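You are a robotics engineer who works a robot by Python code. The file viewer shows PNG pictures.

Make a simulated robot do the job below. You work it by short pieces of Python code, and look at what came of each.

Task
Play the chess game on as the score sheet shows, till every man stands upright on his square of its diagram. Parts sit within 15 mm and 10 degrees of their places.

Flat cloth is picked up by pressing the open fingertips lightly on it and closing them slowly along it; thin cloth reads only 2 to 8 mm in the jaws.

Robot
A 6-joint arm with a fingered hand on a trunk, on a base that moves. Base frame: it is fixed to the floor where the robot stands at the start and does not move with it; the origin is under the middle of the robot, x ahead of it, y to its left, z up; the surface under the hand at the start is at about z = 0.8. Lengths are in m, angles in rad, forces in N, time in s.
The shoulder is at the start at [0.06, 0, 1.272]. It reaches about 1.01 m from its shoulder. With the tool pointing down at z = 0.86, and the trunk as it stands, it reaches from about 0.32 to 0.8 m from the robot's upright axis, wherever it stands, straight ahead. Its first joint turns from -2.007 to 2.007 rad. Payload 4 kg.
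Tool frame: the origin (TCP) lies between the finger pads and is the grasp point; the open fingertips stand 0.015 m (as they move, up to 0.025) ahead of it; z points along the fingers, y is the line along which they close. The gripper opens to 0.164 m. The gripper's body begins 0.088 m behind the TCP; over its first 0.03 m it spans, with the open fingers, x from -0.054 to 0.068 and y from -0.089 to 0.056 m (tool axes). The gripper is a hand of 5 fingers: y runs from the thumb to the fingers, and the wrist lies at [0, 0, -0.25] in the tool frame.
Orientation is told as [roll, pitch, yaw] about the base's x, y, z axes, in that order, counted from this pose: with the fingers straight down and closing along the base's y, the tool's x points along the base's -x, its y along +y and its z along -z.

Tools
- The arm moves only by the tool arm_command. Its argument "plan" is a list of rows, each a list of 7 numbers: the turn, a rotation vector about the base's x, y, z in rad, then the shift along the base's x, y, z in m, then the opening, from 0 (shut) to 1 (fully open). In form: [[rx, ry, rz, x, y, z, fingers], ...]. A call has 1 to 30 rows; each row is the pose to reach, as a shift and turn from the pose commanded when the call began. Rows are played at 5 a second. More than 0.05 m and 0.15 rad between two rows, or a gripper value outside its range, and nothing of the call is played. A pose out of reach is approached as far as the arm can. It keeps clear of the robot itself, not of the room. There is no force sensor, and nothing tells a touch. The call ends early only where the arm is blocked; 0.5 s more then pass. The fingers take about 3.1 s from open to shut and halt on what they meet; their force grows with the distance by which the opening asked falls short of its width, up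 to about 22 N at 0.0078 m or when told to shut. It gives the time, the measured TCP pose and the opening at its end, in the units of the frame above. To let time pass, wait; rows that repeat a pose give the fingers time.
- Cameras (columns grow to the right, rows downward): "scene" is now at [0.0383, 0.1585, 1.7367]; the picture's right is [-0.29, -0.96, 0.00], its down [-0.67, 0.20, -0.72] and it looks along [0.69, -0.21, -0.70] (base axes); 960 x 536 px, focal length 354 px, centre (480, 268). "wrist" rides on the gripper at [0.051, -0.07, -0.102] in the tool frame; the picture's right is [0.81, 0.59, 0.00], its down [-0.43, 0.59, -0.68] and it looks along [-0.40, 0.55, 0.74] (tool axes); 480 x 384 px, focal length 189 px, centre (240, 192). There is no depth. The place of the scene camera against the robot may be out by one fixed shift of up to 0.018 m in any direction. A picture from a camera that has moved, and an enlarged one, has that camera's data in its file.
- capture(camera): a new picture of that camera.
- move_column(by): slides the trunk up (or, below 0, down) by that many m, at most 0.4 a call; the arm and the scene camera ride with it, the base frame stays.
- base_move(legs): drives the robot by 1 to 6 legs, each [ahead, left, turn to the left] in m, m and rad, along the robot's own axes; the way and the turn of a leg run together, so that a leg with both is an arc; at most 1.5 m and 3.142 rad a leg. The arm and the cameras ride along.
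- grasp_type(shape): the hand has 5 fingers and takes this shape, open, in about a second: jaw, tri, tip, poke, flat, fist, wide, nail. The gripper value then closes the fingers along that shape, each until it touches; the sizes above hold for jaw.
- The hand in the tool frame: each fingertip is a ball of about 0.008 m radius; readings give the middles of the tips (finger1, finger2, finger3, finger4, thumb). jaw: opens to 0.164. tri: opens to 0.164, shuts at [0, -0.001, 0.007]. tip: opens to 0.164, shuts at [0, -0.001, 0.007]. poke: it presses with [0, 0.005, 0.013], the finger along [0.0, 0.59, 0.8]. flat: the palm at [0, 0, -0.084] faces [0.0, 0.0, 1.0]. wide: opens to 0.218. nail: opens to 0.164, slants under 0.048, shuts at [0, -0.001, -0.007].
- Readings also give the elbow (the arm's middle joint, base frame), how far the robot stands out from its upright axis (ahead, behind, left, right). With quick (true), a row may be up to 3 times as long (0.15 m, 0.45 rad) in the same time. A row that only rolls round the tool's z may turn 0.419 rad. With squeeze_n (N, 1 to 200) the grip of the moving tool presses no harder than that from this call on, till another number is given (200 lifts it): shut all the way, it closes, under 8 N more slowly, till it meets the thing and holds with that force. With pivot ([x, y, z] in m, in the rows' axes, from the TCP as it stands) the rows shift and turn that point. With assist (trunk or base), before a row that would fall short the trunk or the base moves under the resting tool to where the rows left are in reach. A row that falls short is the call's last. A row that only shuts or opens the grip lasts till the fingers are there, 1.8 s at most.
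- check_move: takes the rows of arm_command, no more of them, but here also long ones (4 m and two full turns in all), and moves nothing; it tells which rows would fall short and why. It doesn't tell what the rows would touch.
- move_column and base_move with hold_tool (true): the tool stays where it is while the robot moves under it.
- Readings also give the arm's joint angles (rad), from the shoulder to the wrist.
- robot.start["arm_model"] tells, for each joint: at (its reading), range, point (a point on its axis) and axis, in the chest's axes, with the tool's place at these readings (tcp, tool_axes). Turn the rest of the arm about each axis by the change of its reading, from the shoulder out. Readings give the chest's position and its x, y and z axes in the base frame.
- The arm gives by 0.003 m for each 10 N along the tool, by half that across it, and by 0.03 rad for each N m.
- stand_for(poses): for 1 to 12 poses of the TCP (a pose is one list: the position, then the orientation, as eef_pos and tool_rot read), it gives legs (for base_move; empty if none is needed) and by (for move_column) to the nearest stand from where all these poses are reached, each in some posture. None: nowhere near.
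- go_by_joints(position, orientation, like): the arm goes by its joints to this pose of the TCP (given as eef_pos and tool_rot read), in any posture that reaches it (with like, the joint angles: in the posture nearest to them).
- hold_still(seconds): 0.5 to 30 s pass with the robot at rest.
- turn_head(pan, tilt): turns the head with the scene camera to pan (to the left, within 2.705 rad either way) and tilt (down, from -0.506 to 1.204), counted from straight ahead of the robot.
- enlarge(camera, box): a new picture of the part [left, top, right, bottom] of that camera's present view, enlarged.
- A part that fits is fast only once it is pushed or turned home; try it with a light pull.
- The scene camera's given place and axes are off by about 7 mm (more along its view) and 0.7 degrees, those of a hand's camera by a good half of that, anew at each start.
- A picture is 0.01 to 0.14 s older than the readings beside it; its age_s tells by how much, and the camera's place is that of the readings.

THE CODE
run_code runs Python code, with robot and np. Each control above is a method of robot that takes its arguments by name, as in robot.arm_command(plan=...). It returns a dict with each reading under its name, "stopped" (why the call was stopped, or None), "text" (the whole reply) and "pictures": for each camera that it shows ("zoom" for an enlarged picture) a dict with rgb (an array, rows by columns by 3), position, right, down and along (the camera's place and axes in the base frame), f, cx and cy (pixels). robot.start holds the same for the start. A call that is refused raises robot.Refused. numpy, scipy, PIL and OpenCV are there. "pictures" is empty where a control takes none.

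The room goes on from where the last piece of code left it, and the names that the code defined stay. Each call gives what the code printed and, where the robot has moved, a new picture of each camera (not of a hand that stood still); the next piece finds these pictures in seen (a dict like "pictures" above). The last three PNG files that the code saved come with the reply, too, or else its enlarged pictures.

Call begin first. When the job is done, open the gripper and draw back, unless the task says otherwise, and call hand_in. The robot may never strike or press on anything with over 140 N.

Request:
begin()

```text
The code runs in /workdir/runs/start0.
time_s: 0.0
eef_pos: [0.4898, 0.1672, 1.1017]
tool_rot: [-0.002, 0.0, -0.001]
grip_width: 0.164
shape: jaw
fingertips: [[0.0858, -0.0277, 0.0069], [0.0533, 0.0731, 0.0069], [-0.053, 0.0734, 0.0075], [-0.0851, -0.0273, 0.0079], [0.0004, -0.089, 0.007]]
joint angles: [-0.368, 0.29, 0.0, 2.028, 0.0, 0.824, -1.204]
elbow: [0.1875, 0.0508, 1.5973]
trunk travel left (down, up): [-0.8, 0.19]
robot x, y, heading: [-0.0017, 0.0026, 0.001]
stands out: [0.588, 0.308, 0.308, 0.308]
chest position: [0.0015, 0.0015, 1.2722]
chest axes: [[1.0, 0.0, -0.0011], [0.0, 1.0, -0.0014], [0.0011, 0.0014, 1.0]]
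head pan, tilt: [-0.295, 0.77]
at 0 s; pictures: scene, wrist
```

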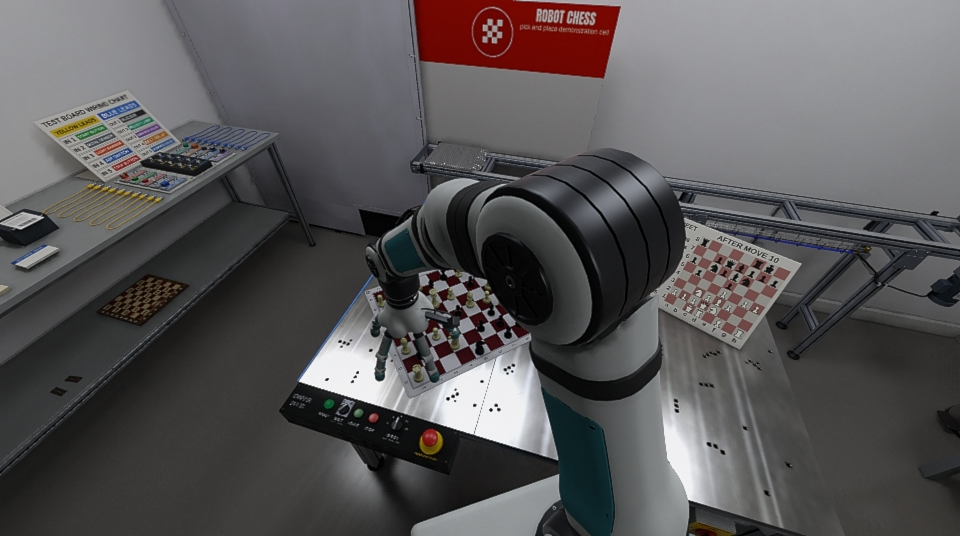

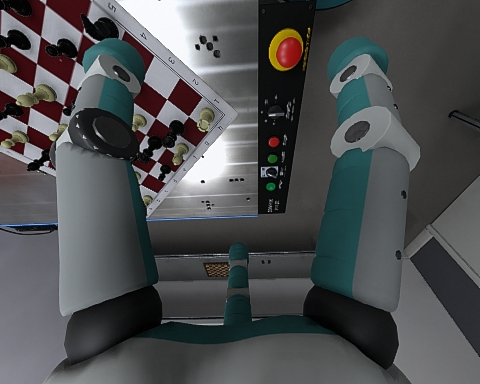

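```python
import json
s=robot.start
for k,v in s.items():
    if k!='pictures': print(k, v if k!='text' else '')
for c,p in s['pictures'].items():
    print(c,{k:v for k,v in p.items() if k!='rgb'})
r=robot.enlarge(camera='scene',box=[640,200,820,360])
print(r['text'])
```

```text
stopped None
text 
time_s 0.0
eef_pos [0.4898, 0.1672, 1.1017]
tool_rot [-0.002, 0.0, -0.001]
grip_width 0.164
shape jaw
fingertips [[0.0858, -0.0277, 0.0069], [0.0533, 0.0731, 0.0069], [-0.053, 0.0734, 0.0075], [-0.0851, -0.0273, 0.0079], [0.0004, -0.089, 0.007]]
joint angles [-0.368, 0.29, 0.0, 2.028, 0.0, 0.824, -1.204]
elbow [0.1875, 0.0508, 1.5973]
trunk travel left (down, up) [-0.8, 0.19]
robot x, y, heading [-0.0017, 0.0026, 0.001]
stands out [0.588, 0.308, 0.308, 0.308]
chest position [0.0015, 0.0015, 1.2722]
chest axes [[1.0, 0.0, -0.0011], [0.0, 1.0, -0.0014], [0.0011, 0.0014, 1.0]]
head pan, tilt [-0.295, 0.77]
arm_model {'at': [-0.36757, 0.29025, 0.0, 2.02807, 0.00035, 0.82292, -1.2034], 'range': [[-1.95477, 1.95477], [-0.31416, 2.70526], [0.0, 0.0], [0.03491, 2.56563], [-2.86234, 2.86234], [-1.41372, 1.41372], [-3.00197, 3.00197]], 'point': [[0.0587, -0.0016, -0.0996], [0.0586, -0.0018, 0.0004], [0.0867, 0.009, 0.1018], [0.1873, 0.0475, 0.3275], [0.3006, 0.0911, 0.2683], [0.4889, 0.1638, 0.0817], [0.489, 0.1639, 0.0117]], 'axis': [[0.0011, 0.0014, -1.0], [-0.3593, 0.9332, 0.0009], [0.0, 0.0, 0.0], [-0.3593, 0.9332, 0.0009], [0.6851, 0.2644, -0.6788], [-0.3591, 0.9333, 0.0011], [0.0012, 0.0017, -1.0]], 'slides': [False, False, False, False, False, False, False], 'tcp': [0.4892, 0.1642, -0.1683], 'tool_axes': [[-1.0, 0.0, -0.0012], [0.0, 1.0, 0.0017], [0.0012, 0.0017, -1.0]]}
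scene {'position': array([0.0383, 0.1585, 1.7367]), 'right': array([-0.2915, -0.9566,  0.0017]), 'down': array([-0.6668,  0.2019, -0.7174]), 'along': array([ 0.6859, -0.2102, -0.6967]), 'f': 354.2, 'cx': 480.0, 'cy': 268.0, 'age_s': 0.02}
wrist {'position': array([0.4432, 0.0975, 1.2042]), 'right': array([-8.088e-01,  5.881e-01, -1.000e-04]), 'down': array([0.433 , 0.5957, 0.6766]), 'along': array([ 0.3979,  0.5472, -0.7364]), 'f': 189.4, 'cx': 240.0, 'cy': 192.0, 'age_s': 0.032}
3.35 times; it has an f, cx and cy of its own
at 0 s; pictures: 002_zoom.png
```

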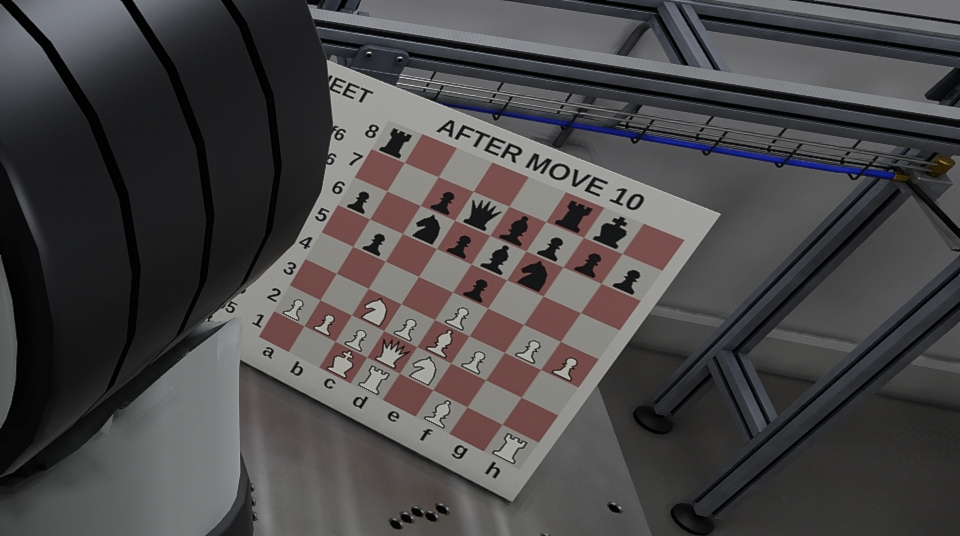

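```python
from scipy.spatial.transform import Rotation as Rot
from PIL import Image, ImageDraw
import cv2
R0=np.array([[-1,0,0],[0,1,0],[0,0,-1.]])
def Rtool(rpy): return Rot.from_euler('xyz',rpy).as_matrix()@R0
def rpy_of(R): return Rot.from_matrix(R@R0.T).as_euler('xyz')
def show(r):
    for k in ['time_s','stopped','eef_pos','tool_rot','grip_width','shape','joint angles','elbow']:
        if k in r: print(k,r[k])
def ray(p,u,v):
    d=np.array(p['along'])+np.array(p['right'])*(u-p['cx'])/p['f']+np.array(p['down'])*(v-p['cy'])/p['f']
    return d/np.linalg.norm(d)
def hit(p,u,v,z):
    d=ray(p,u,v); o=np.array(p['position']); return o+d*(z-o[2])/d[2]
def proj(p,X):
    X=np.asarray(X,float)-np.array(p['position'])
    z=X@np.array(p['along'])
    return np.stack([p['cx']+p['f']*(X@np.array(p['right']))/z,p['cy']+p['f']*(X@np.array(p['down']))/z],-1)
p=s['pictures']['scene']
for uv in [(410,397),(365,291),(530,340),(740,349),(800,263),(662,312),(280,408),(447,473)]:
    print(uv,hit(p,*uv,0.8))
# arc about shoulder
P0=np.array(s['eef_pos']); c=np.array([0.06,0,0])
rows=[]
for a in np.linspace(0,0.9,11)[1:]:
    Rz=Rot.from_rotvec([0,0,a]).as_matrix()
    P=c+Rz@(P0-c)
    rows.append([0,0,a,*(P-P0),1])
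print(robot.check_move(plan=rows)['text'])
print(hit(p,100,200,0.8),hit(p,275,135,0.8),hit(p,0,330,0.8))
```

```text
(410, 397) [0.5276676  0.20970211 0.8       ]
(365, 291) [0.96669855 0.301422   0.8       ]
(530, 340) [ 0.60458316 -0.17979213  0.8       ]
(740, 349) [ 0.38642578 -0.78551173  0.8       ]
(800, 263) [ 0.62894792 -1.31454846  0.8       ]
(662, 312) [ 0.57921996 -0.64897203  0.8       ]
(280, 408) [0.5986099  0.54965911 0.8       ]
(447, 473) [0.31384764 0.15494353 0.8       ]
every row is in reach
fingertips at the last pose, as now bent (base frame): [[0.166, 0.356, 1.095], [0.107, 0.443, 1.095], [0.173, 0.527, 1.095], [0.272, 0.489, 1.095], [0.267, 0.384, 1.095]]
[1.92014254 1.4568573  0.8       ] [2.45490971 0.74382364 0.8       ] [1.13362012 1.43248667 0.8       ]
at 0 s; pictures: scene, wrist
```

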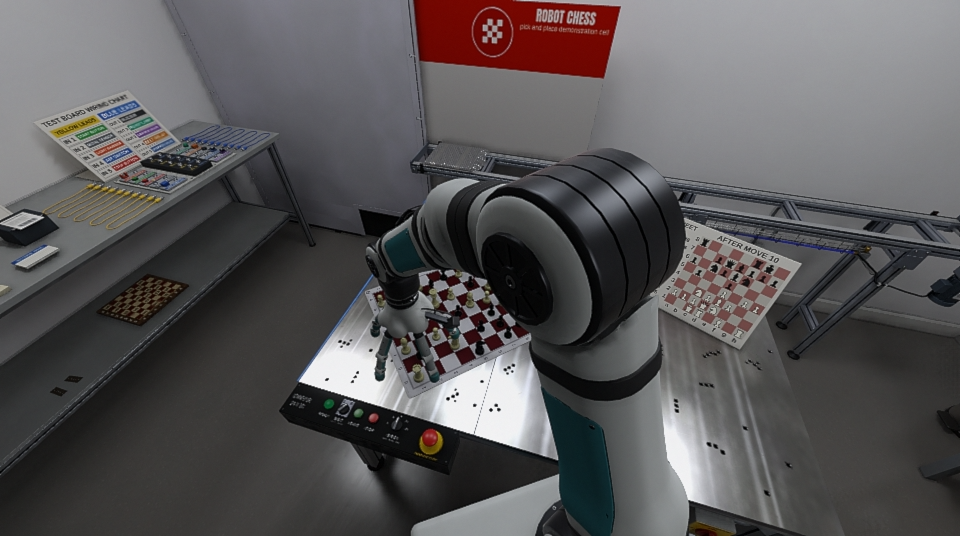

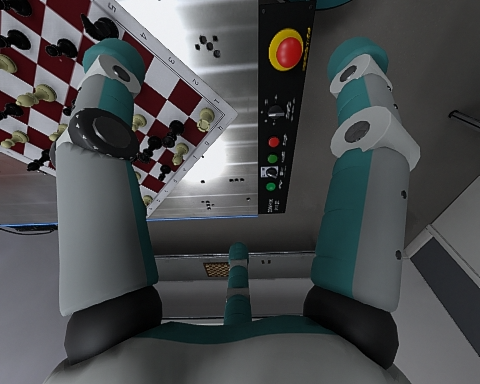

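```python
r=robot.arm_command(plan=rows); show(r)
```

```text
time_s 3.1
stopped None
eef_pos [0.1968, 0.4415, 1.1017]
tool_rot [0.005, -0.003, 0.901]
grip_width 0.164
shape jaw
joint angles [-1.267, 0.283, 0.0, 2.037, 0.003, 0.817, -1.206]
elbow [0.098, 0.1299, 1.5983]
at 3 s; pictures: scene, wrist
```

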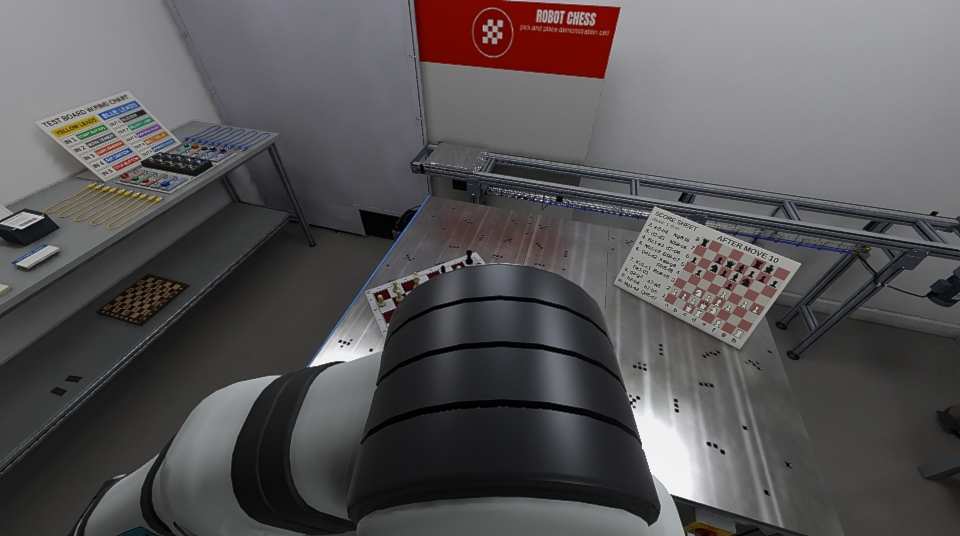

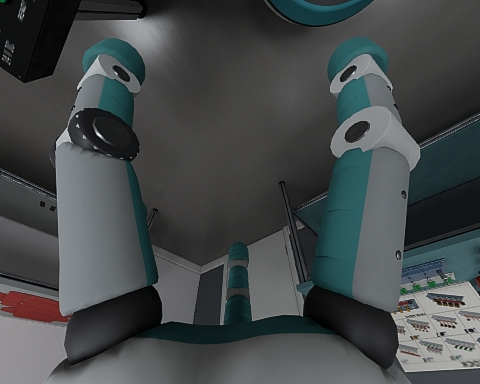

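```python
r=robot.enlarge(camera='scene',box=[605,200,725,320])
r=robot.enlarge(camera='scene',box=[650,220,810,355])
```

```text
at 3 s; pictures: 007_zoom.png, 008_zoom.png
```

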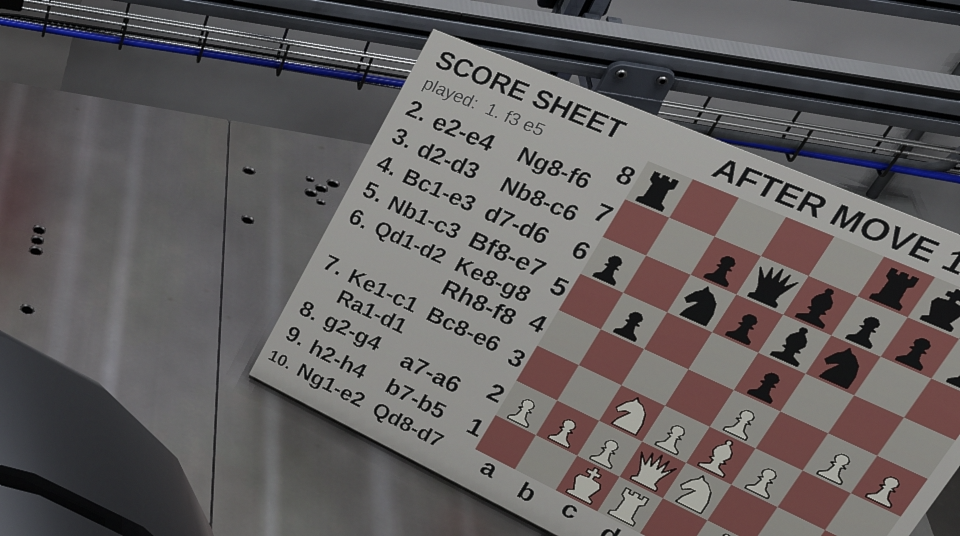

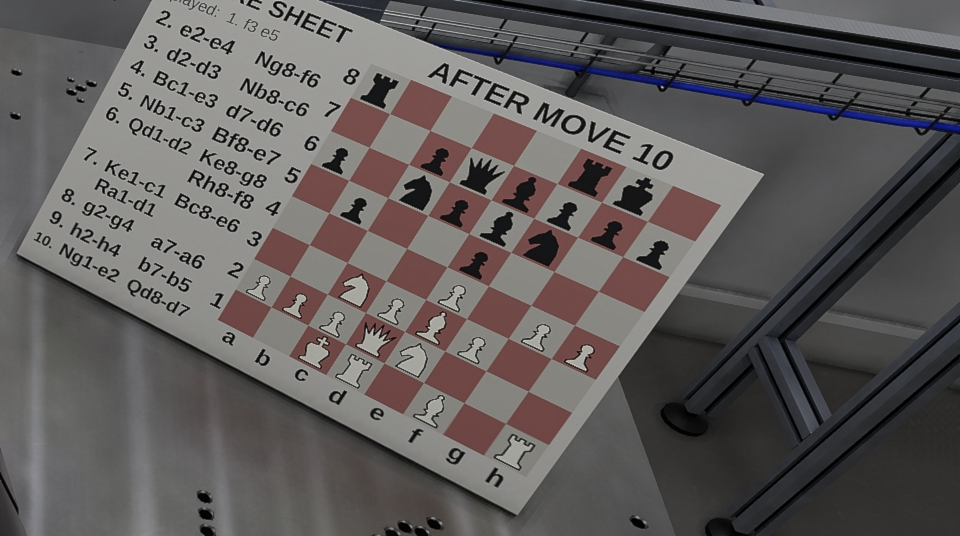

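```python
class S: pass
st=S(); st.P=None
def rd(r):
    st.r=r; return r
rd(r)
P0=np.array([0.1968, 0.4415, 1.1017])
rows=[]
for a in np.linspace(0,-2.05,23)[1:]:
    Rz=Rot.from_rotvec([0,0,a]).as_matrix()
    P=c+Rz@(P0-c)+np.array([0,0,0.05*a/-2.05])
    rows.append([0,0,a,*(P-P0),1])
print(robot.check_move(plan=rows)['text'])
r=robot.arm_command(plan=rows); show(r)
```

```text
every row is in reach
fingertips at the last pose, as now bent (base frame): [[0.329, -0.261, 1.145], [0.434, -0.249, 1.145], [0.477, -0.345, 1.145], [0.398, -0.416, 1.145], [0.307, -0.364, 1.145]]
time_s 8.6
stopped None
eef_pos [0.3877, -0.3243, 1.1547]
tool_rot [-0.006, 0.0, -1.151]
grip_width 0.164
shape jaw
joint angles [0.778, 0.206, 0.0, 1.986, -0.005, 0.949, -1.197]
elbow [0.1394, -0.0783, 1.6089]
at 9 s; pictures: scene, wrist
```

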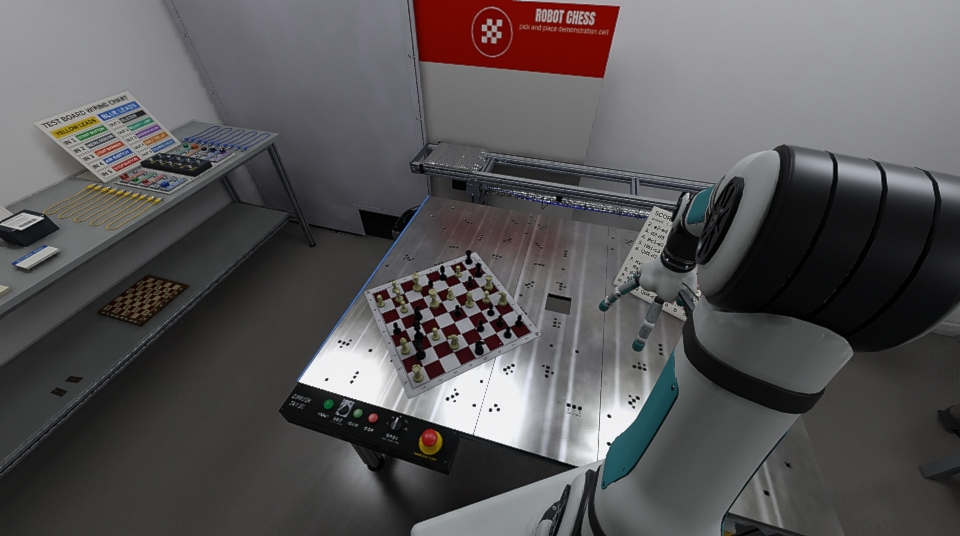

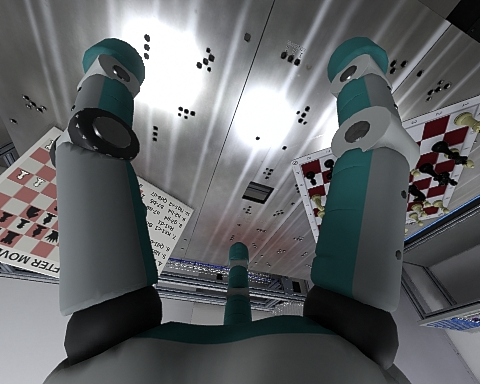

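```python
r=robot.enlarge(camera='scene',box=[355,240,550,405]); z0=r['pictures']['zoom']
r=robot.enlarge(camera='scene',box=[360,245,520,335]); z1=r['pictures']['zoom']
r=robot.enlarge(camera='scene',box=[380,305,545,400]); z2=r['pictures']['zoom']
```

```text
at 9 s; pictures: 012_zoom.png, 013_zoom.png, 014_zoom.png
```

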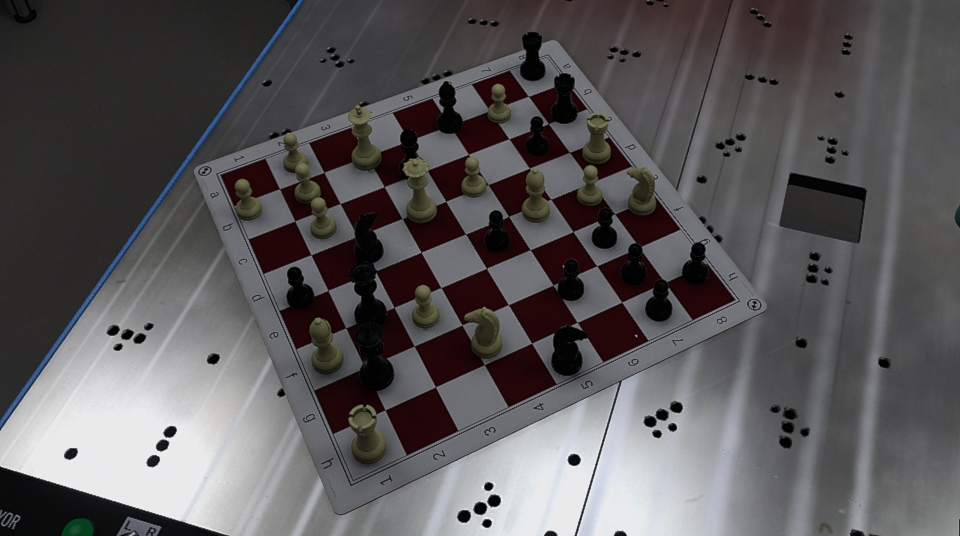

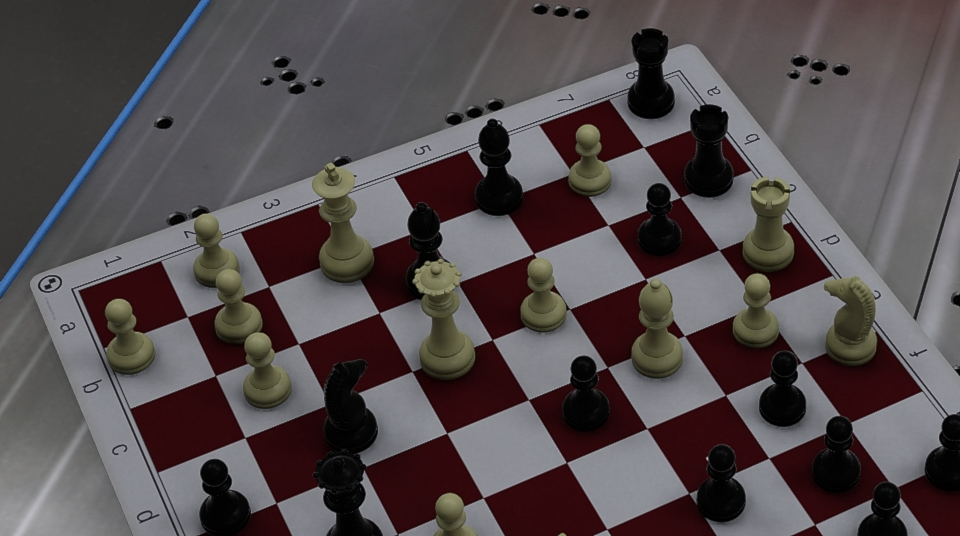

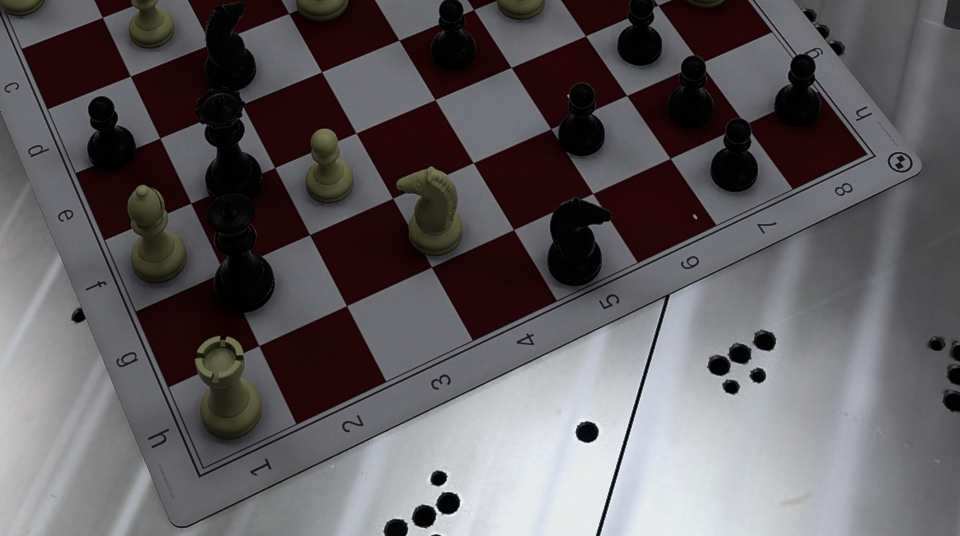

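```python
import os
print(os.getcwd())
for k,v in z0.items():
    if k!='rgb': print(k,v)
for uv in [(219,176),(545,57),(733,302),(352,476)]:
    print(uv,hit(z0,*uv,0.8))
for sh in ['tip','tri','nail']:
    r=robot.grasp_type(shape=sh)
    print(sh,r['grip_width'],r['fingertips'])
    for o in [0.5,0.3,0.15,0.0]:
        r=robot.arm_command(plan=[[0,0,0,0,0,0,o]])
        print(o,r['time_s'],r['grip_width'],r['fingertips'])
r=robot.grasp_type(shape='tip')
r=robot.arm_command(plan=[[0,0,0,0,0,0,0.25]]*3)
show(r);print(r['fingertips'])
robot.enlarge(camera='scene',box=[560,230,740,370])
```

```text
/workdir/runs/start0
position [0.0376 0.1557 1.737 ]
right [-0.2915 -0.9566  0.    ]
down [-0.6665  0.2031 -0.7173]
along [ 0.6861 -0.2091 -0.6968]
f 1150.7
cx 569.3
cy 91.0
age_s 0.028
(219, 176) [0.94438344 0.27706249 0.8       ]
(545, 57) [ 1.02500456 -0.11460744  0.8       ]
(733, 302) [ 0.62855453 -0.19264566  0.8       ]
(352, 476) [0.55586467 0.19520754 0.8       ]
tip 0.164 [[0.1075, -0.0347, -0.0069], [0.0533, 0.0731, 0.0069], [-0.053, 0.0734, 0.0075], [-0.1083, -0.0352, -0.0072], [0.0004, -0.089, 0.007]]
0.5 11.8 0.0805 [[0.1112, -0.0354, -0.009], [0.0288, 0.0387, 0.0076], [-0.0288, 0.0384, 0.0068], [-0.1126, -0.0359, -0.0102], [-0.0004, -0.0492, 0.0074]]
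0.3 13.3 0.0494 [[0.1093, -0.035, -0.0077], [0.0195, 0.0264, 0.0056], [-0.0182, 0.026, 0.0051], [-0.1126, -0.0359, -0.0102], [0.0003, -0.0324, 0.0053]]
0.15 14.8 0.0251 [[0.1087, -0.0356, -0.0088], [0.0099, 0.0136, 0.0044], [-0.0103, 0.0125, 0.0043], [-0.109, -0.0349, -0.0069], [0.0002, -0.0161, 0.0038]]
0.0 16.3 0.0002 [[0.1065, -0.0352, -0.0066], [0.0061, 0.0052, 0.0079], [-0.0057, 0.0052, 0.0077], [-0.1081, -0.0351, -0.0075], [-0.0002, -0.0038, 0.0041]]
tri 0.1544 [[0.1087, -0.0349, -0.0068], [0.0506, 0.0688, 0.0086], [-0.0502, 0.0694, 0.0106], [-0.1094, -0.0358, -0.0087], [0.0001, -0.0856, 0.0087]]
0.5 19.6 0.0802 [[0.1119, -0.0362, -0.0114], [0.0282, 0.0382, 0.006], [-0.0286, 0.0379, 0.0055], [-0.1091, -0.0354, -0.0084], [-0.0006, -0.0484, 0.0058]]
0.3 21.3 0.0479 [[0.1111, -0.0361, -0.0088], [0.0186, 0.0258, 0.0055], [-0.0187, 0.0252, 0.0062], [-0.1098, -0.0342, -0.0084], [0.0005, -0.0325, 0.0072]]
0.15 22.6 0.0256 [[0.1102, -0.0363, -0.0089], [0.0101, 0.0143, 0.005], [-0.0103, 0.0138, 0.0047], [-0.1092, -0.0349, -0.007], [0.0005, -0.0168, 0.005]]
0.0 24.1 0.0 [[0.108, -0.0351, -0.0073], [0.0058, 0.0044, 0.0097], [-0.0064, 0.0041, 0.0096], [-0.1075, -0.0351, -0.0055], [-0.0001, -0.0049, 0.0056]]
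nail 0.1537 [[0.1092, -0.0353, -0.0076], [0.0491, 0.0674, 0.0095], [-0.0478, 0.0662, 0.0104], [-0.1116, -0.0365, -0.0109], [0.0002, -0.0847, 0.009]]
0.5 27.5 0.0825 [[0.1091, -0.0351, -0.0076], [0.0289, 0.0387, 0.0061], [-0.0282, 0.0388, 0.0067], [-0.1125, -0.0372, -0.0097], [-0.0011, -0.0487, 0.006]]
0.3 29.2 0.0496 [[0.1105, -0.0361, -0.0085], [0.0195, 0.0255, -0.0061], [-0.0197, 0.0256, -0.0065], [-0.1118, -0.036, -0.0106], [0.0004, -0.033, -0.0074]]
0.15 30.7 0.0247 [[0.1085, -0.0342, -0.0077], [0.0114, 0.0167, -0.0067], [-0.0118, 0.0174, -0.0066], [-0.1113, -0.036, -0.0093], [-0.0001, -0.0202, -0.0078]]
0.0 32.2 0.0 [[0.1066, -0.0345, -0.0064], [0.0056, 0.0047, -0.0071], [-0.0057, 0.0049, -0.0068], [-0.1102, -0.0359, -0.0081], [-0.0001, -0.0051, -0.0083]]
time_s 36.6
stopped None
eef_pos [0.3877, -0.3243, 1.1546]
tool_rot [-0.006, 0.0, -1.151]
grip_width 0.0422
shape tip
joint angles [0.778, 0.208, 0.0, 1.986, -0.005, 0.951, -1.197]
elbow [0.1394, -0.0783, 1.6089]
[[0.1134, -0.0368, -0.0107], [0.0171, 0.0233, 0.0059], [-0.0153, 0.0217, 0.0056], [-0.1133, -0.0375, -0.0113], [0.0003, -0.0286, 0.007]]
at 37 s; pictures: scene, wrist, 032_zoom.png
```

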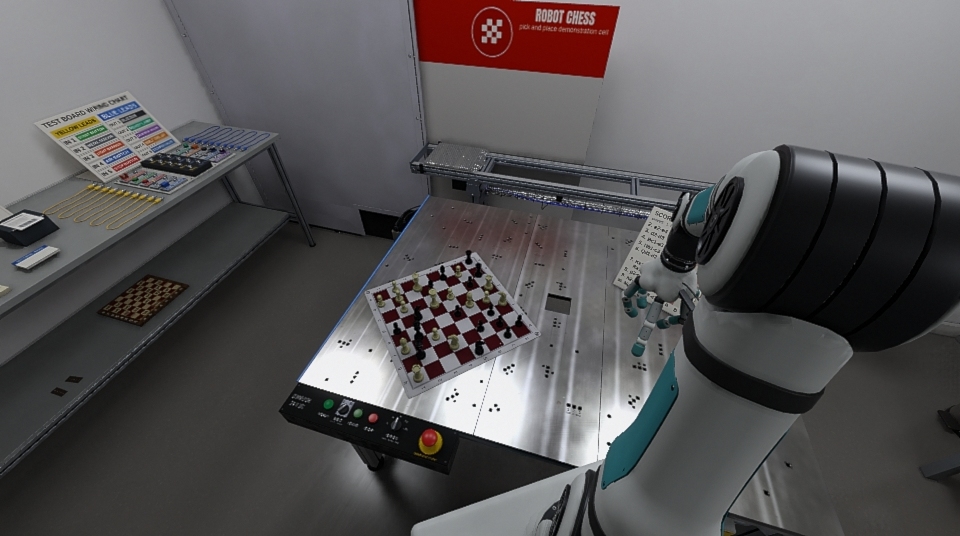

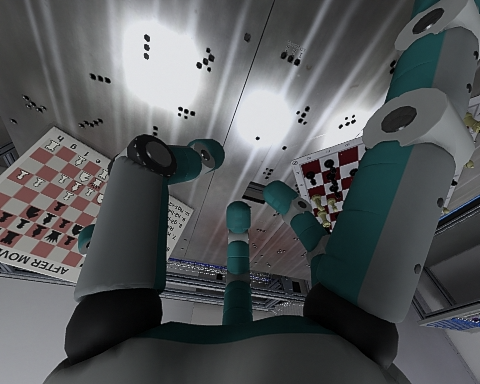

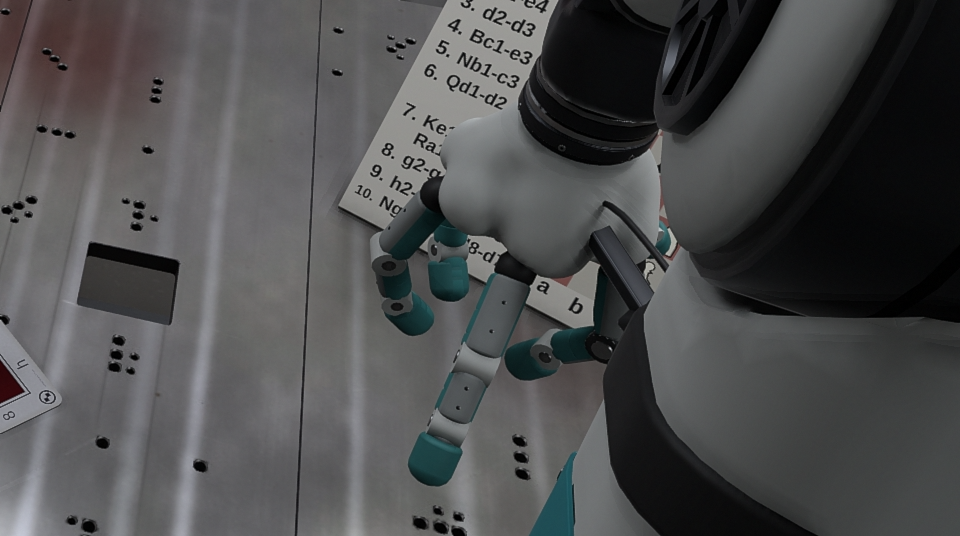

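```python
p=seen['scene']
for uv in [(460,433),(590,466),(298,381),(430,197),(640,219),(280,410),(447,473),(412,528),(375,466)]:
    print(uv,hit(p,*uv,0.8).round(3), hit(p,*uv,0.0).round(3))
r=robot.turn_head(pan=0.0,tilt=1.2)
print(r['text'])
```

```text
(460, 433) [0.394 0.101 0.8  ] [0.698 0.054 0.   ]
(590, 466) [ 0.228 -0.179  0.8  ] [ 0.39  -0.466  0.   ]
(298, 381) [0.668 0.507 0.8  ] [1.207 0.807 0.   ]
(430, 197) [ 1.496 -0.039  0.8  ] [ 2.741 -0.205  0.   ]
(640, 219) [ 1.052 -0.894  0.8  ] [ 1.917 -1.79   0.   ]
(280, 410) [0.593 0.548 0.8  ] [1.067 0.884 0.   ]
(447, 473) [0.314 0.154 0.8  ] [0.549 0.152 0.   ]
(412, 528) [0.231 0.25  0.8  ] [0.397 0.331 0.   ]
(375, 466) [0.379 0.316 0.8  ] [0.67  0.453 0.   ]
time_s: 37.9
eef_pos: [0.389, -0.3252, 1.1538]
tool_rot: [-0.006, 0.0, -1.151]
grip_width: 0.0422
shape: tip
fingertips: [[0.1134, -0.0368, -0.0107], [0.0171, 0.0233, 0.0059], [-0.0153, 0.0217, 0.0056], [-0.1133, -0.0375, -0.0113], [0.0003, -0.0286, 0.007]]
joint angles: [0.778, 0.208, 0.0, 1.986, -0.005, 0.949, -1.197]
elbow: [0.1394, -0.0783, 1.6089]
trunk travel left (down, up): [-0.8, 0.19]
robot x, y, heading: [-0.0017, 0.0026, 0.001]
stands out: [0.459, 0.308, 0.308, 0.455]
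chest position: [0.0012, -0.0001, 1.2729]
chest axes: [[1.0, 0.0, -0.0007], [0.0, 1.0, 0.0002], [0.0007, -0.0002, 1.0]]
head pan, tilt: [0.0, 1.199]
at 38 s; pictures: scene, wrist
```

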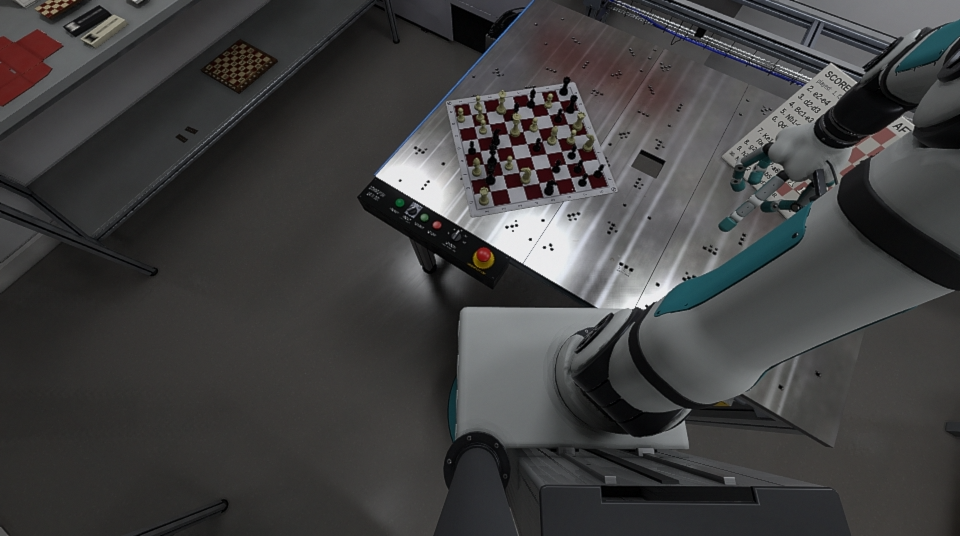

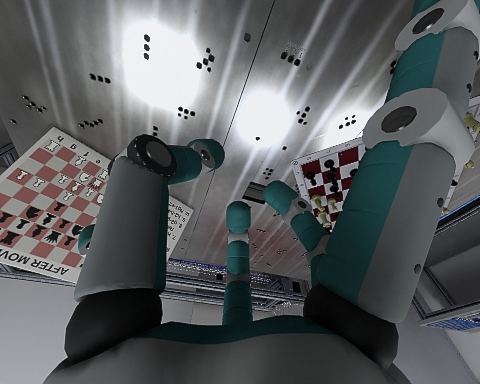

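```python
ims=[]
for i,(pan,tilt) in enumerate([(1.2,0.8),(2.5,0.8),(-1.6,0.9)]):
    r=robot.turn_head(pan=pan,tilt=tilt)
    r=robot.capture(camera='scene')
    Image.fromarray(r['pictures']['scene']['rgb']).save(f'look{i}.png')
r=robot.turn_head(pan=0,tilt=0.9)
```

```text
at 47 s; pictures: scene, wrist, look0.png, look1.png, look2.png
```

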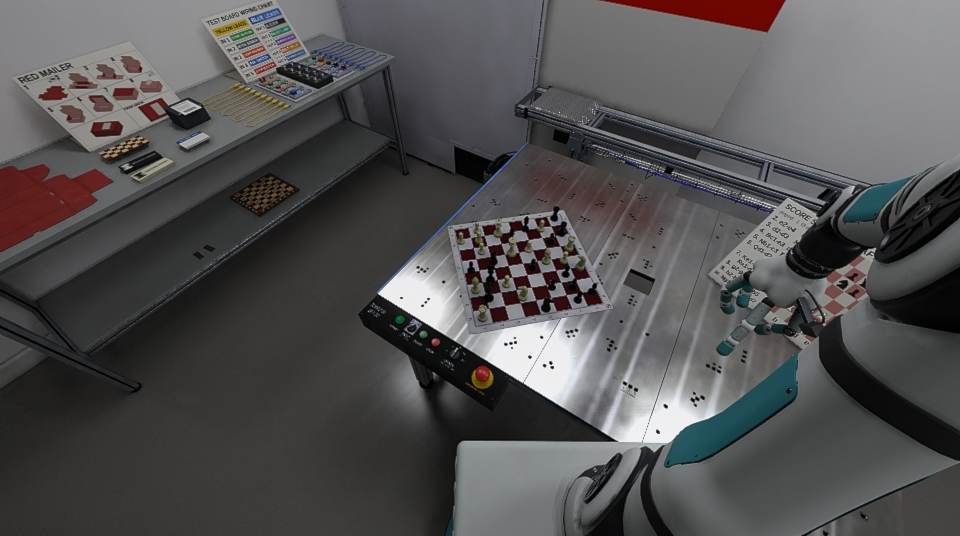

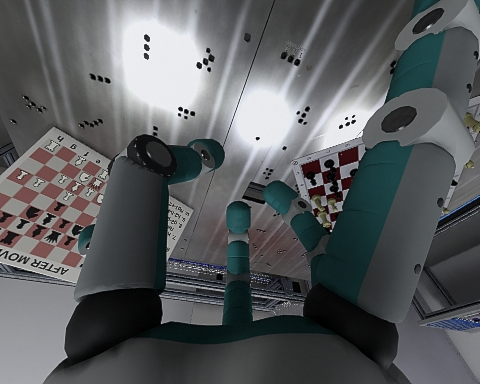

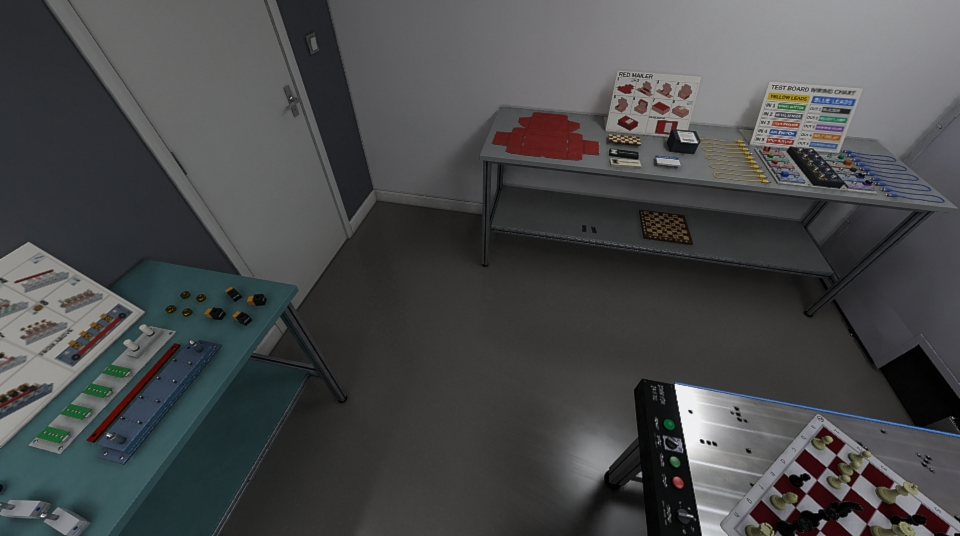

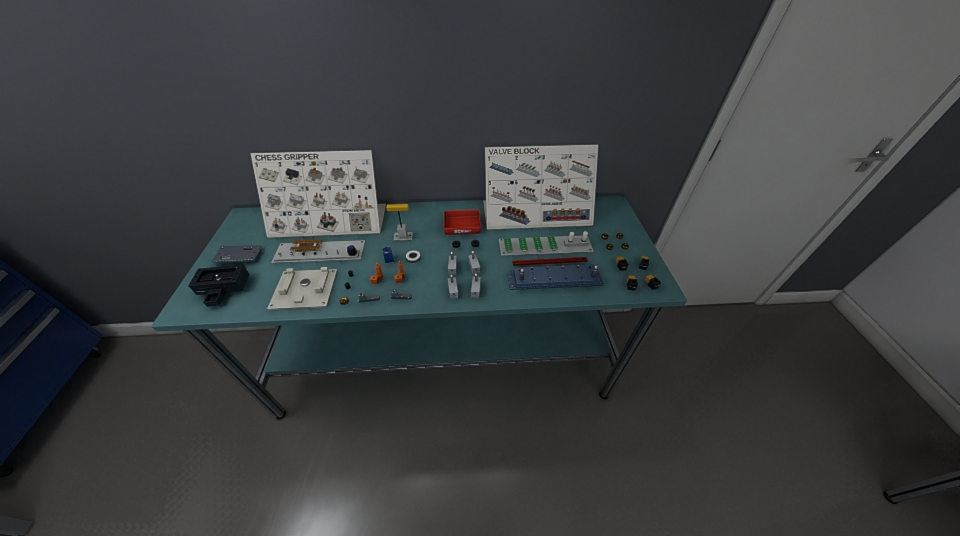

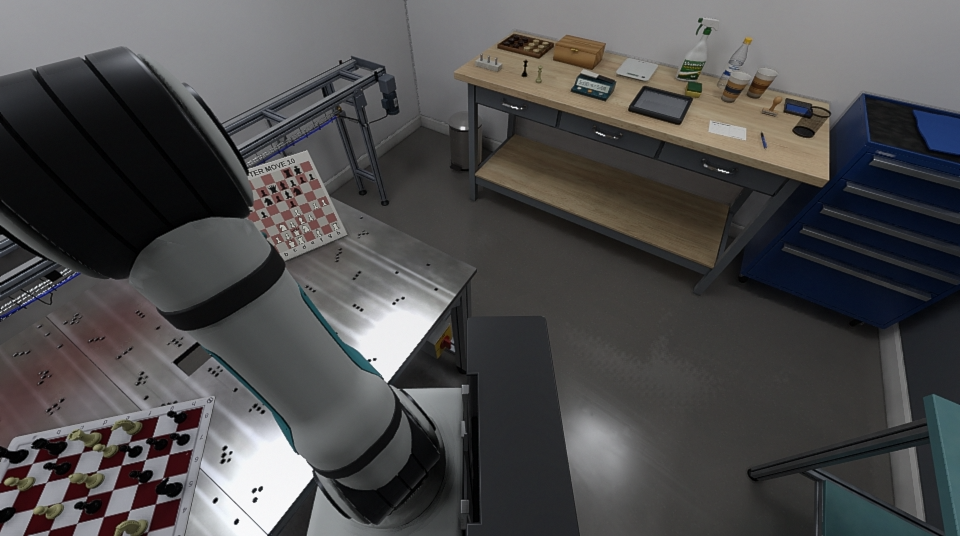

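```python
r=robot.base_move(legs=[[-0.30,0.18,0],[0,0,-0.55]])
print(r['text'])
r=robot.turn_head(pan=0,tilt=1.05)
```

```text
time_s: 51.1
eef_pos: [-0.1413, -0.3034, 1.1535]
tool_rot: [0.003, 0.001, -1.701]
grip_width: 0.0422
shape: tip
fingertips: [[0.1134, -0.0368, -0.0107], [0.0171, 0.0233, 0.0059], [-0.0166, 0.0231, 0.0066], [-0.1133, -0.0375, -0.0113], [0.0003, -0.0286, 0.007]]
joint angles: [0.784, 0.206, 0.0, 1.988, 0.003, 0.948, -1.206]
elbow: [-0.2259, 0.0377, 1.6113]
trunk travel left (down, up): [-0.8, 0.19]
robot x, y, heading: [-0.2985, 0.1743, -0.55]
stands out: [0.459, 0.34, 0.316, 0.455]
chest position: [-0.3001, 0.1771, 1.2717]
chest axes: [[0.8514, -0.5245, -0.0007], [0.5245, 0.8514, 0.0005], [0.0003, -0.0008, 1.0]]
head pan, tilt: [-0.002, 0.901]
at 52 s; pictures: scene, wrist
```

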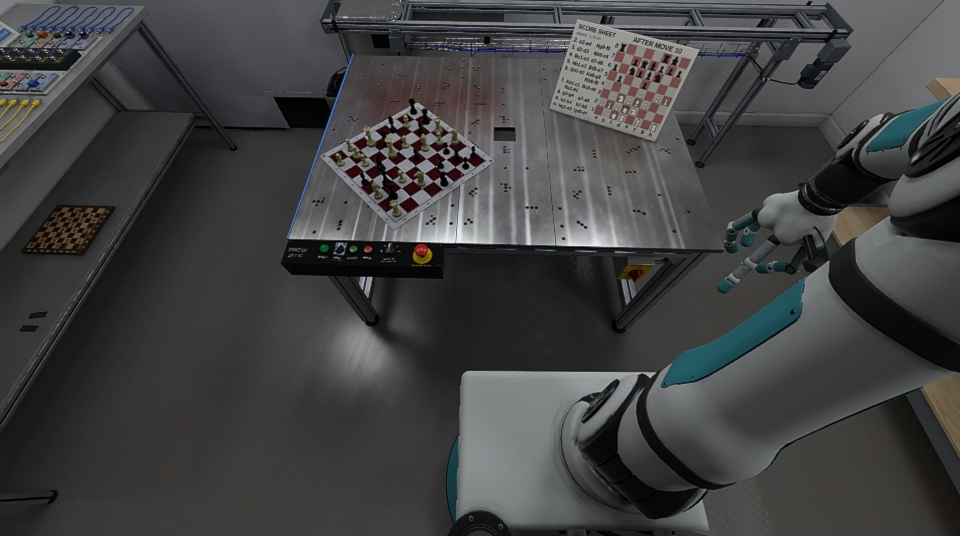

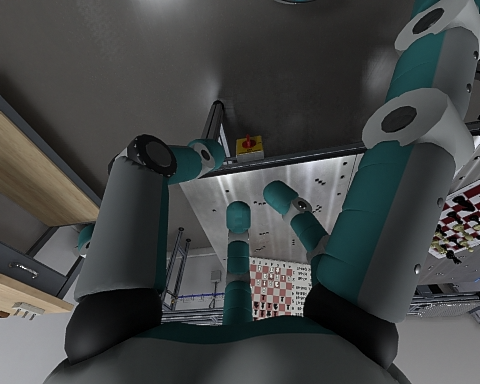

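```python
def sync(r):
    st.r=r; st.P=np.array(r['eef_pos'],float); st.R=Rtool(r['tool_rot'])
sync(r); st.o=0.25
def mkrows(wps,step=0.04,astep=0.13):
    # wps: list of (P,R,o[,step])
    rows=[];P,R,o=st.P,st.R,st.o
    for w in wps:
        P2=np.array(w[0],float) if w[0] is not None else P
        R2=w[1] if w[1] is not None else R
        o2=w[2] if w[2] is not None else o
        sp=w[3] if len(w)>3 else step
        rv=Rot.from_matrix(R2@R.T).as_rotvec()
        n=max(1,int(np.ceil(np.linalg.norm(P2-P)/sp-1e-9)),int(np.ceil(np.linalg.norm(rv)/astep-1e-9)))
        for i in range(1,n+1):
            t=i/n
            rows.append((P+(P2-P)*t,Rot.from_rotvec(rv*t).as_matrix()@R,o+(o2-o)*t))
        P,R,o=P2,R2,o2
    return rows
def play(rows,**kw):
    r=None
    for i in range(0,len(rows),30):
        ch=rows[i:i+30]
        plan=[[*map(float,Rot.from_matrix(R@st.R.T).as_rotvec()),*map(float,P-st.P),float(o)] for P,R,o in ch]
        r=robot.arm_command(plan=plan,**kw)
        st.r=r; st.o=ch[-1][2]
        err=np.array(r['eef_pos'])-ch[-1][0]
        if r['stopped'] or np.linalg.norm(err)>0.012:
            sync(r); print(r['text']); raise RuntimeError('stopped %s err %s'%(r['stopped'],err))
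        st.P,st.R=ch[-1][0].copy(),ch[-1][1].copy(); st.err=err
    return r
def go(*wps,step=0.04,astep=0.13,**kw): return play(mkrows(wps,step,astep),**kw)
def Ry(y): return Rtool([0,0,y])
def curyaw():
    r=st.r; j=r['joint angles']; est=r['robot x, y, heading'][2]-j[0]-j[6]-np.pi/2
    y=rpy_of(st.R)[2]
    return y+2*np.pi*np.round((est-y)/(2*np.pi))
def yawwps(y1,P1=None,o=None):
    y0=curyaw(); n=max(1,int(np.ceil(abs(y1-y0)/1.5)))
    P1=st.P if P1 is None else np.array(P1,float)
    return [(st.P+(P1-st.P)*i/n,Ry(y0+(y1-y0)*i/n),o) for i in range(1,n+1)]
print(curyaw())
r=go(*yawwps(-5.3,[0.05,-0.3,1.15],1.0)); show(r)
```

```text
-1.6989999999999998
time_s 59.2
stopped None
eef_pos [0.05, -0.3009, 1.1518]
tool_rot [0.004, -0.001, 0.981]
grip_width 0.1638
shape tip
joint angles [0.429, 0.394, 0.0, 1.73, 0.0, 1.019, 2.751]
elbow [-0.1537, 0.0028, 1.5834]
at 59 s; pictures: scene, wrist
```

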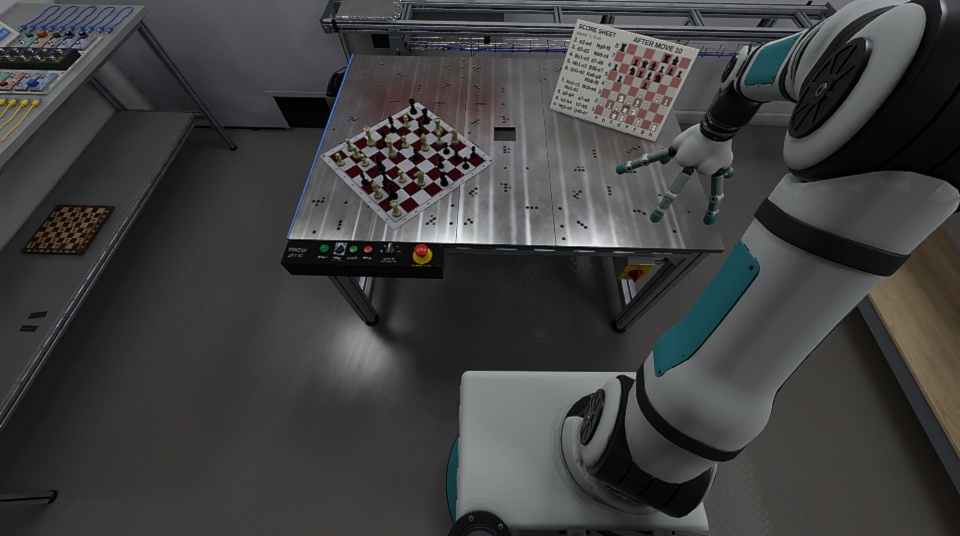

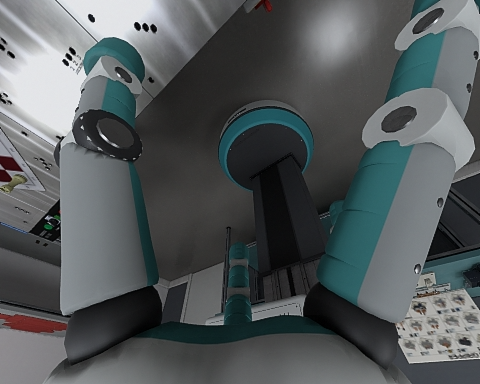

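```python
w=seen['wrist']
bx,by,bh=st.r['robot x, y, heading']
Rb=Rot.from_rotvec([0,0,bh]).as_matrix()
def toR(X): return (Rb.T@(X-np.array([bx,by,0]))).round(3)
for uv in [(253,176),(291,153),(219,150),(314,150),(265,108),(270,175),(278,165)]:
    print(uv,[toR(hit(w,*uv,z)) for z in (0.2,0.3,0.35)])
r=robot.enlarge(camera='wrist',box=[200,90,350,330])
r=robot.grasp_type(shape='jaw'); st.o=1
r=go((None,None,0.25),(None,None,0.25))
print(r['fingertips'],r['grip_width'])
r=robot.enlarge(camera='scene',box=[620,110,780,240])
```

```text
(253, 176) [array([-0.089,  0.159,  0.2  ]), array([-0.022,  0.118,  0.3  ]), array([0.011, 0.097, 0.35 ])]
(291, 153) [array([-0.088, -0.138,  0.2  ]), array([-0.021, -0.152,  0.3  ]), array([ 0.012, -0.158,  0.35 ])]
(219, 150) [array([0.212, 0.207, 0.2  ]), array([0.25 , 0.161, 0.3  ]), array([0.269, 0.138, 0.35 ])]
(314, 150) [array([-0.158, -0.262,  0.2  ]), array([-0.085, -0.264,  0.3  ]), array([-0.048, -0.264,  0.35 ])]
(265, 108) [array([ 0.247, -0.16 ,  0.2  ]), array([ 0.282, -0.171,  0.3  ]), array([ 0.3  , -0.177,  0.35 ])]
(270, 175) [array([-0.155,  0.061,  0.2  ]), array([-0.082,  0.029,  0.3  ]), array([-0.046,  0.013,  0.35 ])]
(278, 165) [array([-0.117, -0.026,  0.2  ]), array([-0.047, -0.05 ,  0.3  ]), array([-0.013, -0.062,  0.35 ])]
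[[0.0257, -0.0089, 0.0062], [0.0167, 0.022, 0.0064], [-0.0162, 0.0218, 0.0058], [-0.0263, -0.0085, 0.0057], [-0.0001, -0.0291, 0.0077]] 0.0407
at 63 s; pictures: scene, wrist, 049_zoom.png, 052_zoom.png
```

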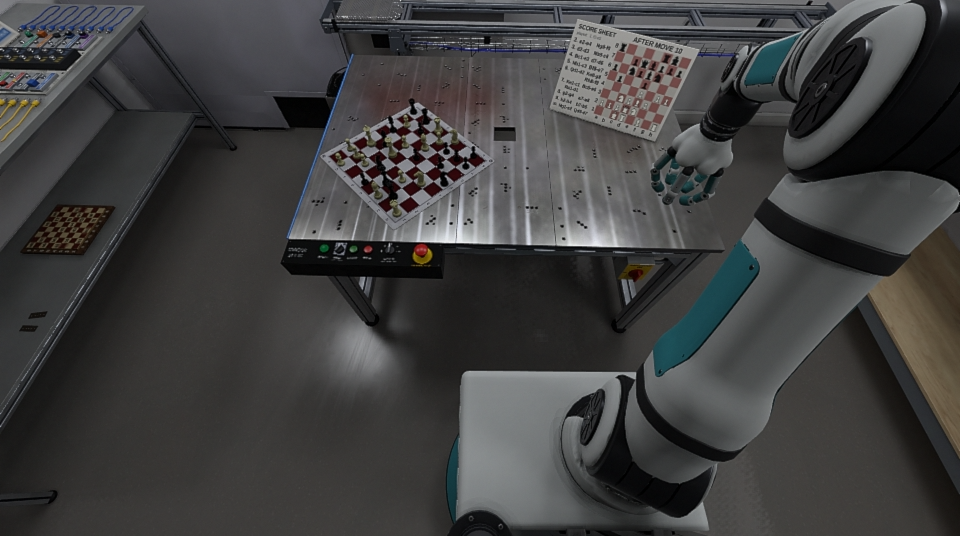

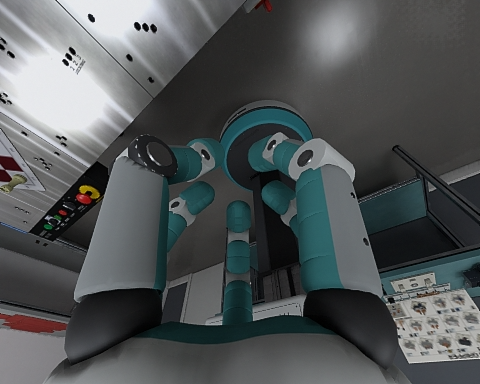

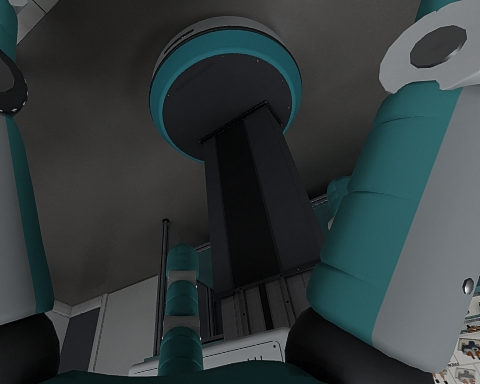

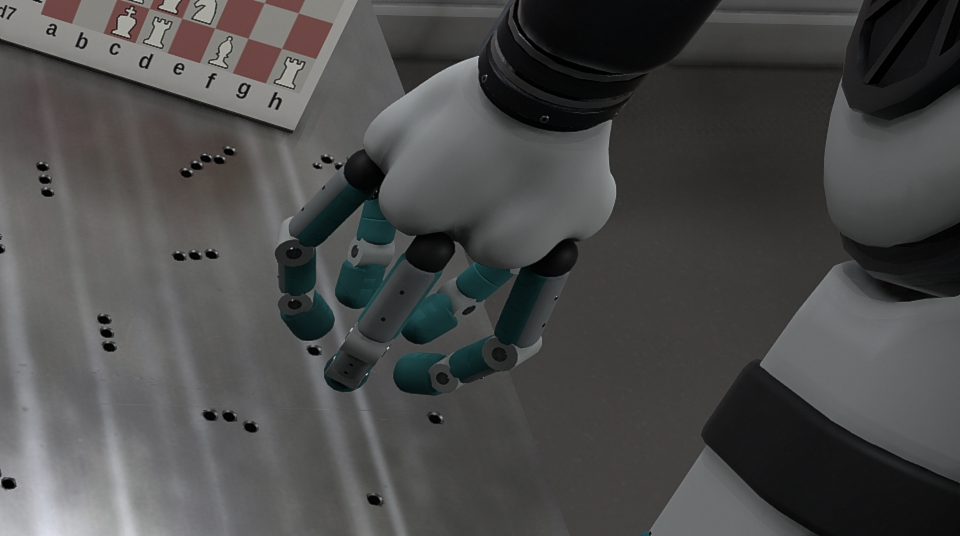

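```python
def zoomat(X,half,cam='scene'):
    p=robot.capture(camera=cam)['pictures'][cam]
    u,v=proj(p,X); d=np.linalg.norm(np.array(X)-p['position']); h=half*p['f']/d
    H,W=p['rgb'].shape[:2]
    box=[int(max(0,u-h)),int(max(0,v-h)),int(min(W,u+h)),int(min(H,v+h))]
    r=robot.enlarge(camera=cam,box=box); return r['pictures']['zoom']
r=go(*yawwps(-4.94,[0.13,-0.33,1.3]))
r=robot.turn_head(pan=-0.5,tilt=0.5); show(r)
HV={}
for o in [0.25,0.1]:
    r=go((None,None,o),(None,None,o))
    z=zoomat(st.P+[0,0,0.04],0.09)
    HV['jaw',o]=(z,r)
r=robot.grasp_type(shape='tri'); st.o=1
r=go((None,None,0.2),(None,None,0.2))
HV['tri',0.2]=(zoomat(st.P+[0,0,0.04],0.09),r)
for k,(z,r) in HV.items():
    print(k,r['fingertips'],z['f'])
    T=st.P+np.array(r['fingertips'])@st.R.T
    print(proj(z,T).round(0).tolist())
```

```text
time_s 66.1
stopped None
eef_pos [0.1266, -0.3296, 1.2912]
tool_rot [-0.002, 0.006, 1.32]
grip_width 0.0399
shape jaw
joint angles [0.351, 0.476, 0.0, 1.25, -0.003, 1.41, 2.492]
elbow [-0.1281, -0.0083, 1.5676]
('jaw', 0.25) [[0.0266, -0.0094, 0.0068], [0.0168, 0.0229, 0.0076], [-0.0161, 0.024, 0.0072], [-0.027, -0.0095, 0.007], [-0.0001, -0.0291, 0.0077]] 2403.3
[[513.0, 345.0], [565.0, 394.0], [504.0, 436.0], [408.0, 410.0], [420.0, 357.0]]
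('jaw', 0.1) [[0.0161, -0.0047, 0.0059], [0.0099, 0.0126, 0.0076], [-0.0098, 0.0128, 0.0068], [-0.0153, -0.0053, 0.007], [0.0002, -0.0158, 0.0067]] 2403.3
[[503.0, 360.0], [529.0, 391.0], [491.0, 414.0], [441.0, 400.0], [449.0, 369.0]]
('tri', 0.2) [[0.1099, -0.0359, -0.0076], [0.0119, 0.0162, 0.0055], [-0.0122, 0.0156, 0.0055], [-0.1088, -0.0349, -0.0068], [-0.0005, -0.0209, 0.0052]] 2403.3
[[607.0, 196.0], [541.0, 388.0], [493.0, 417.0], [173.0, 453.0], [437.0, 360.0]]
at 72 s; pictures: scene, wrist, 058_zoom.png, 061_zoom.png, 065_zoom.png
```

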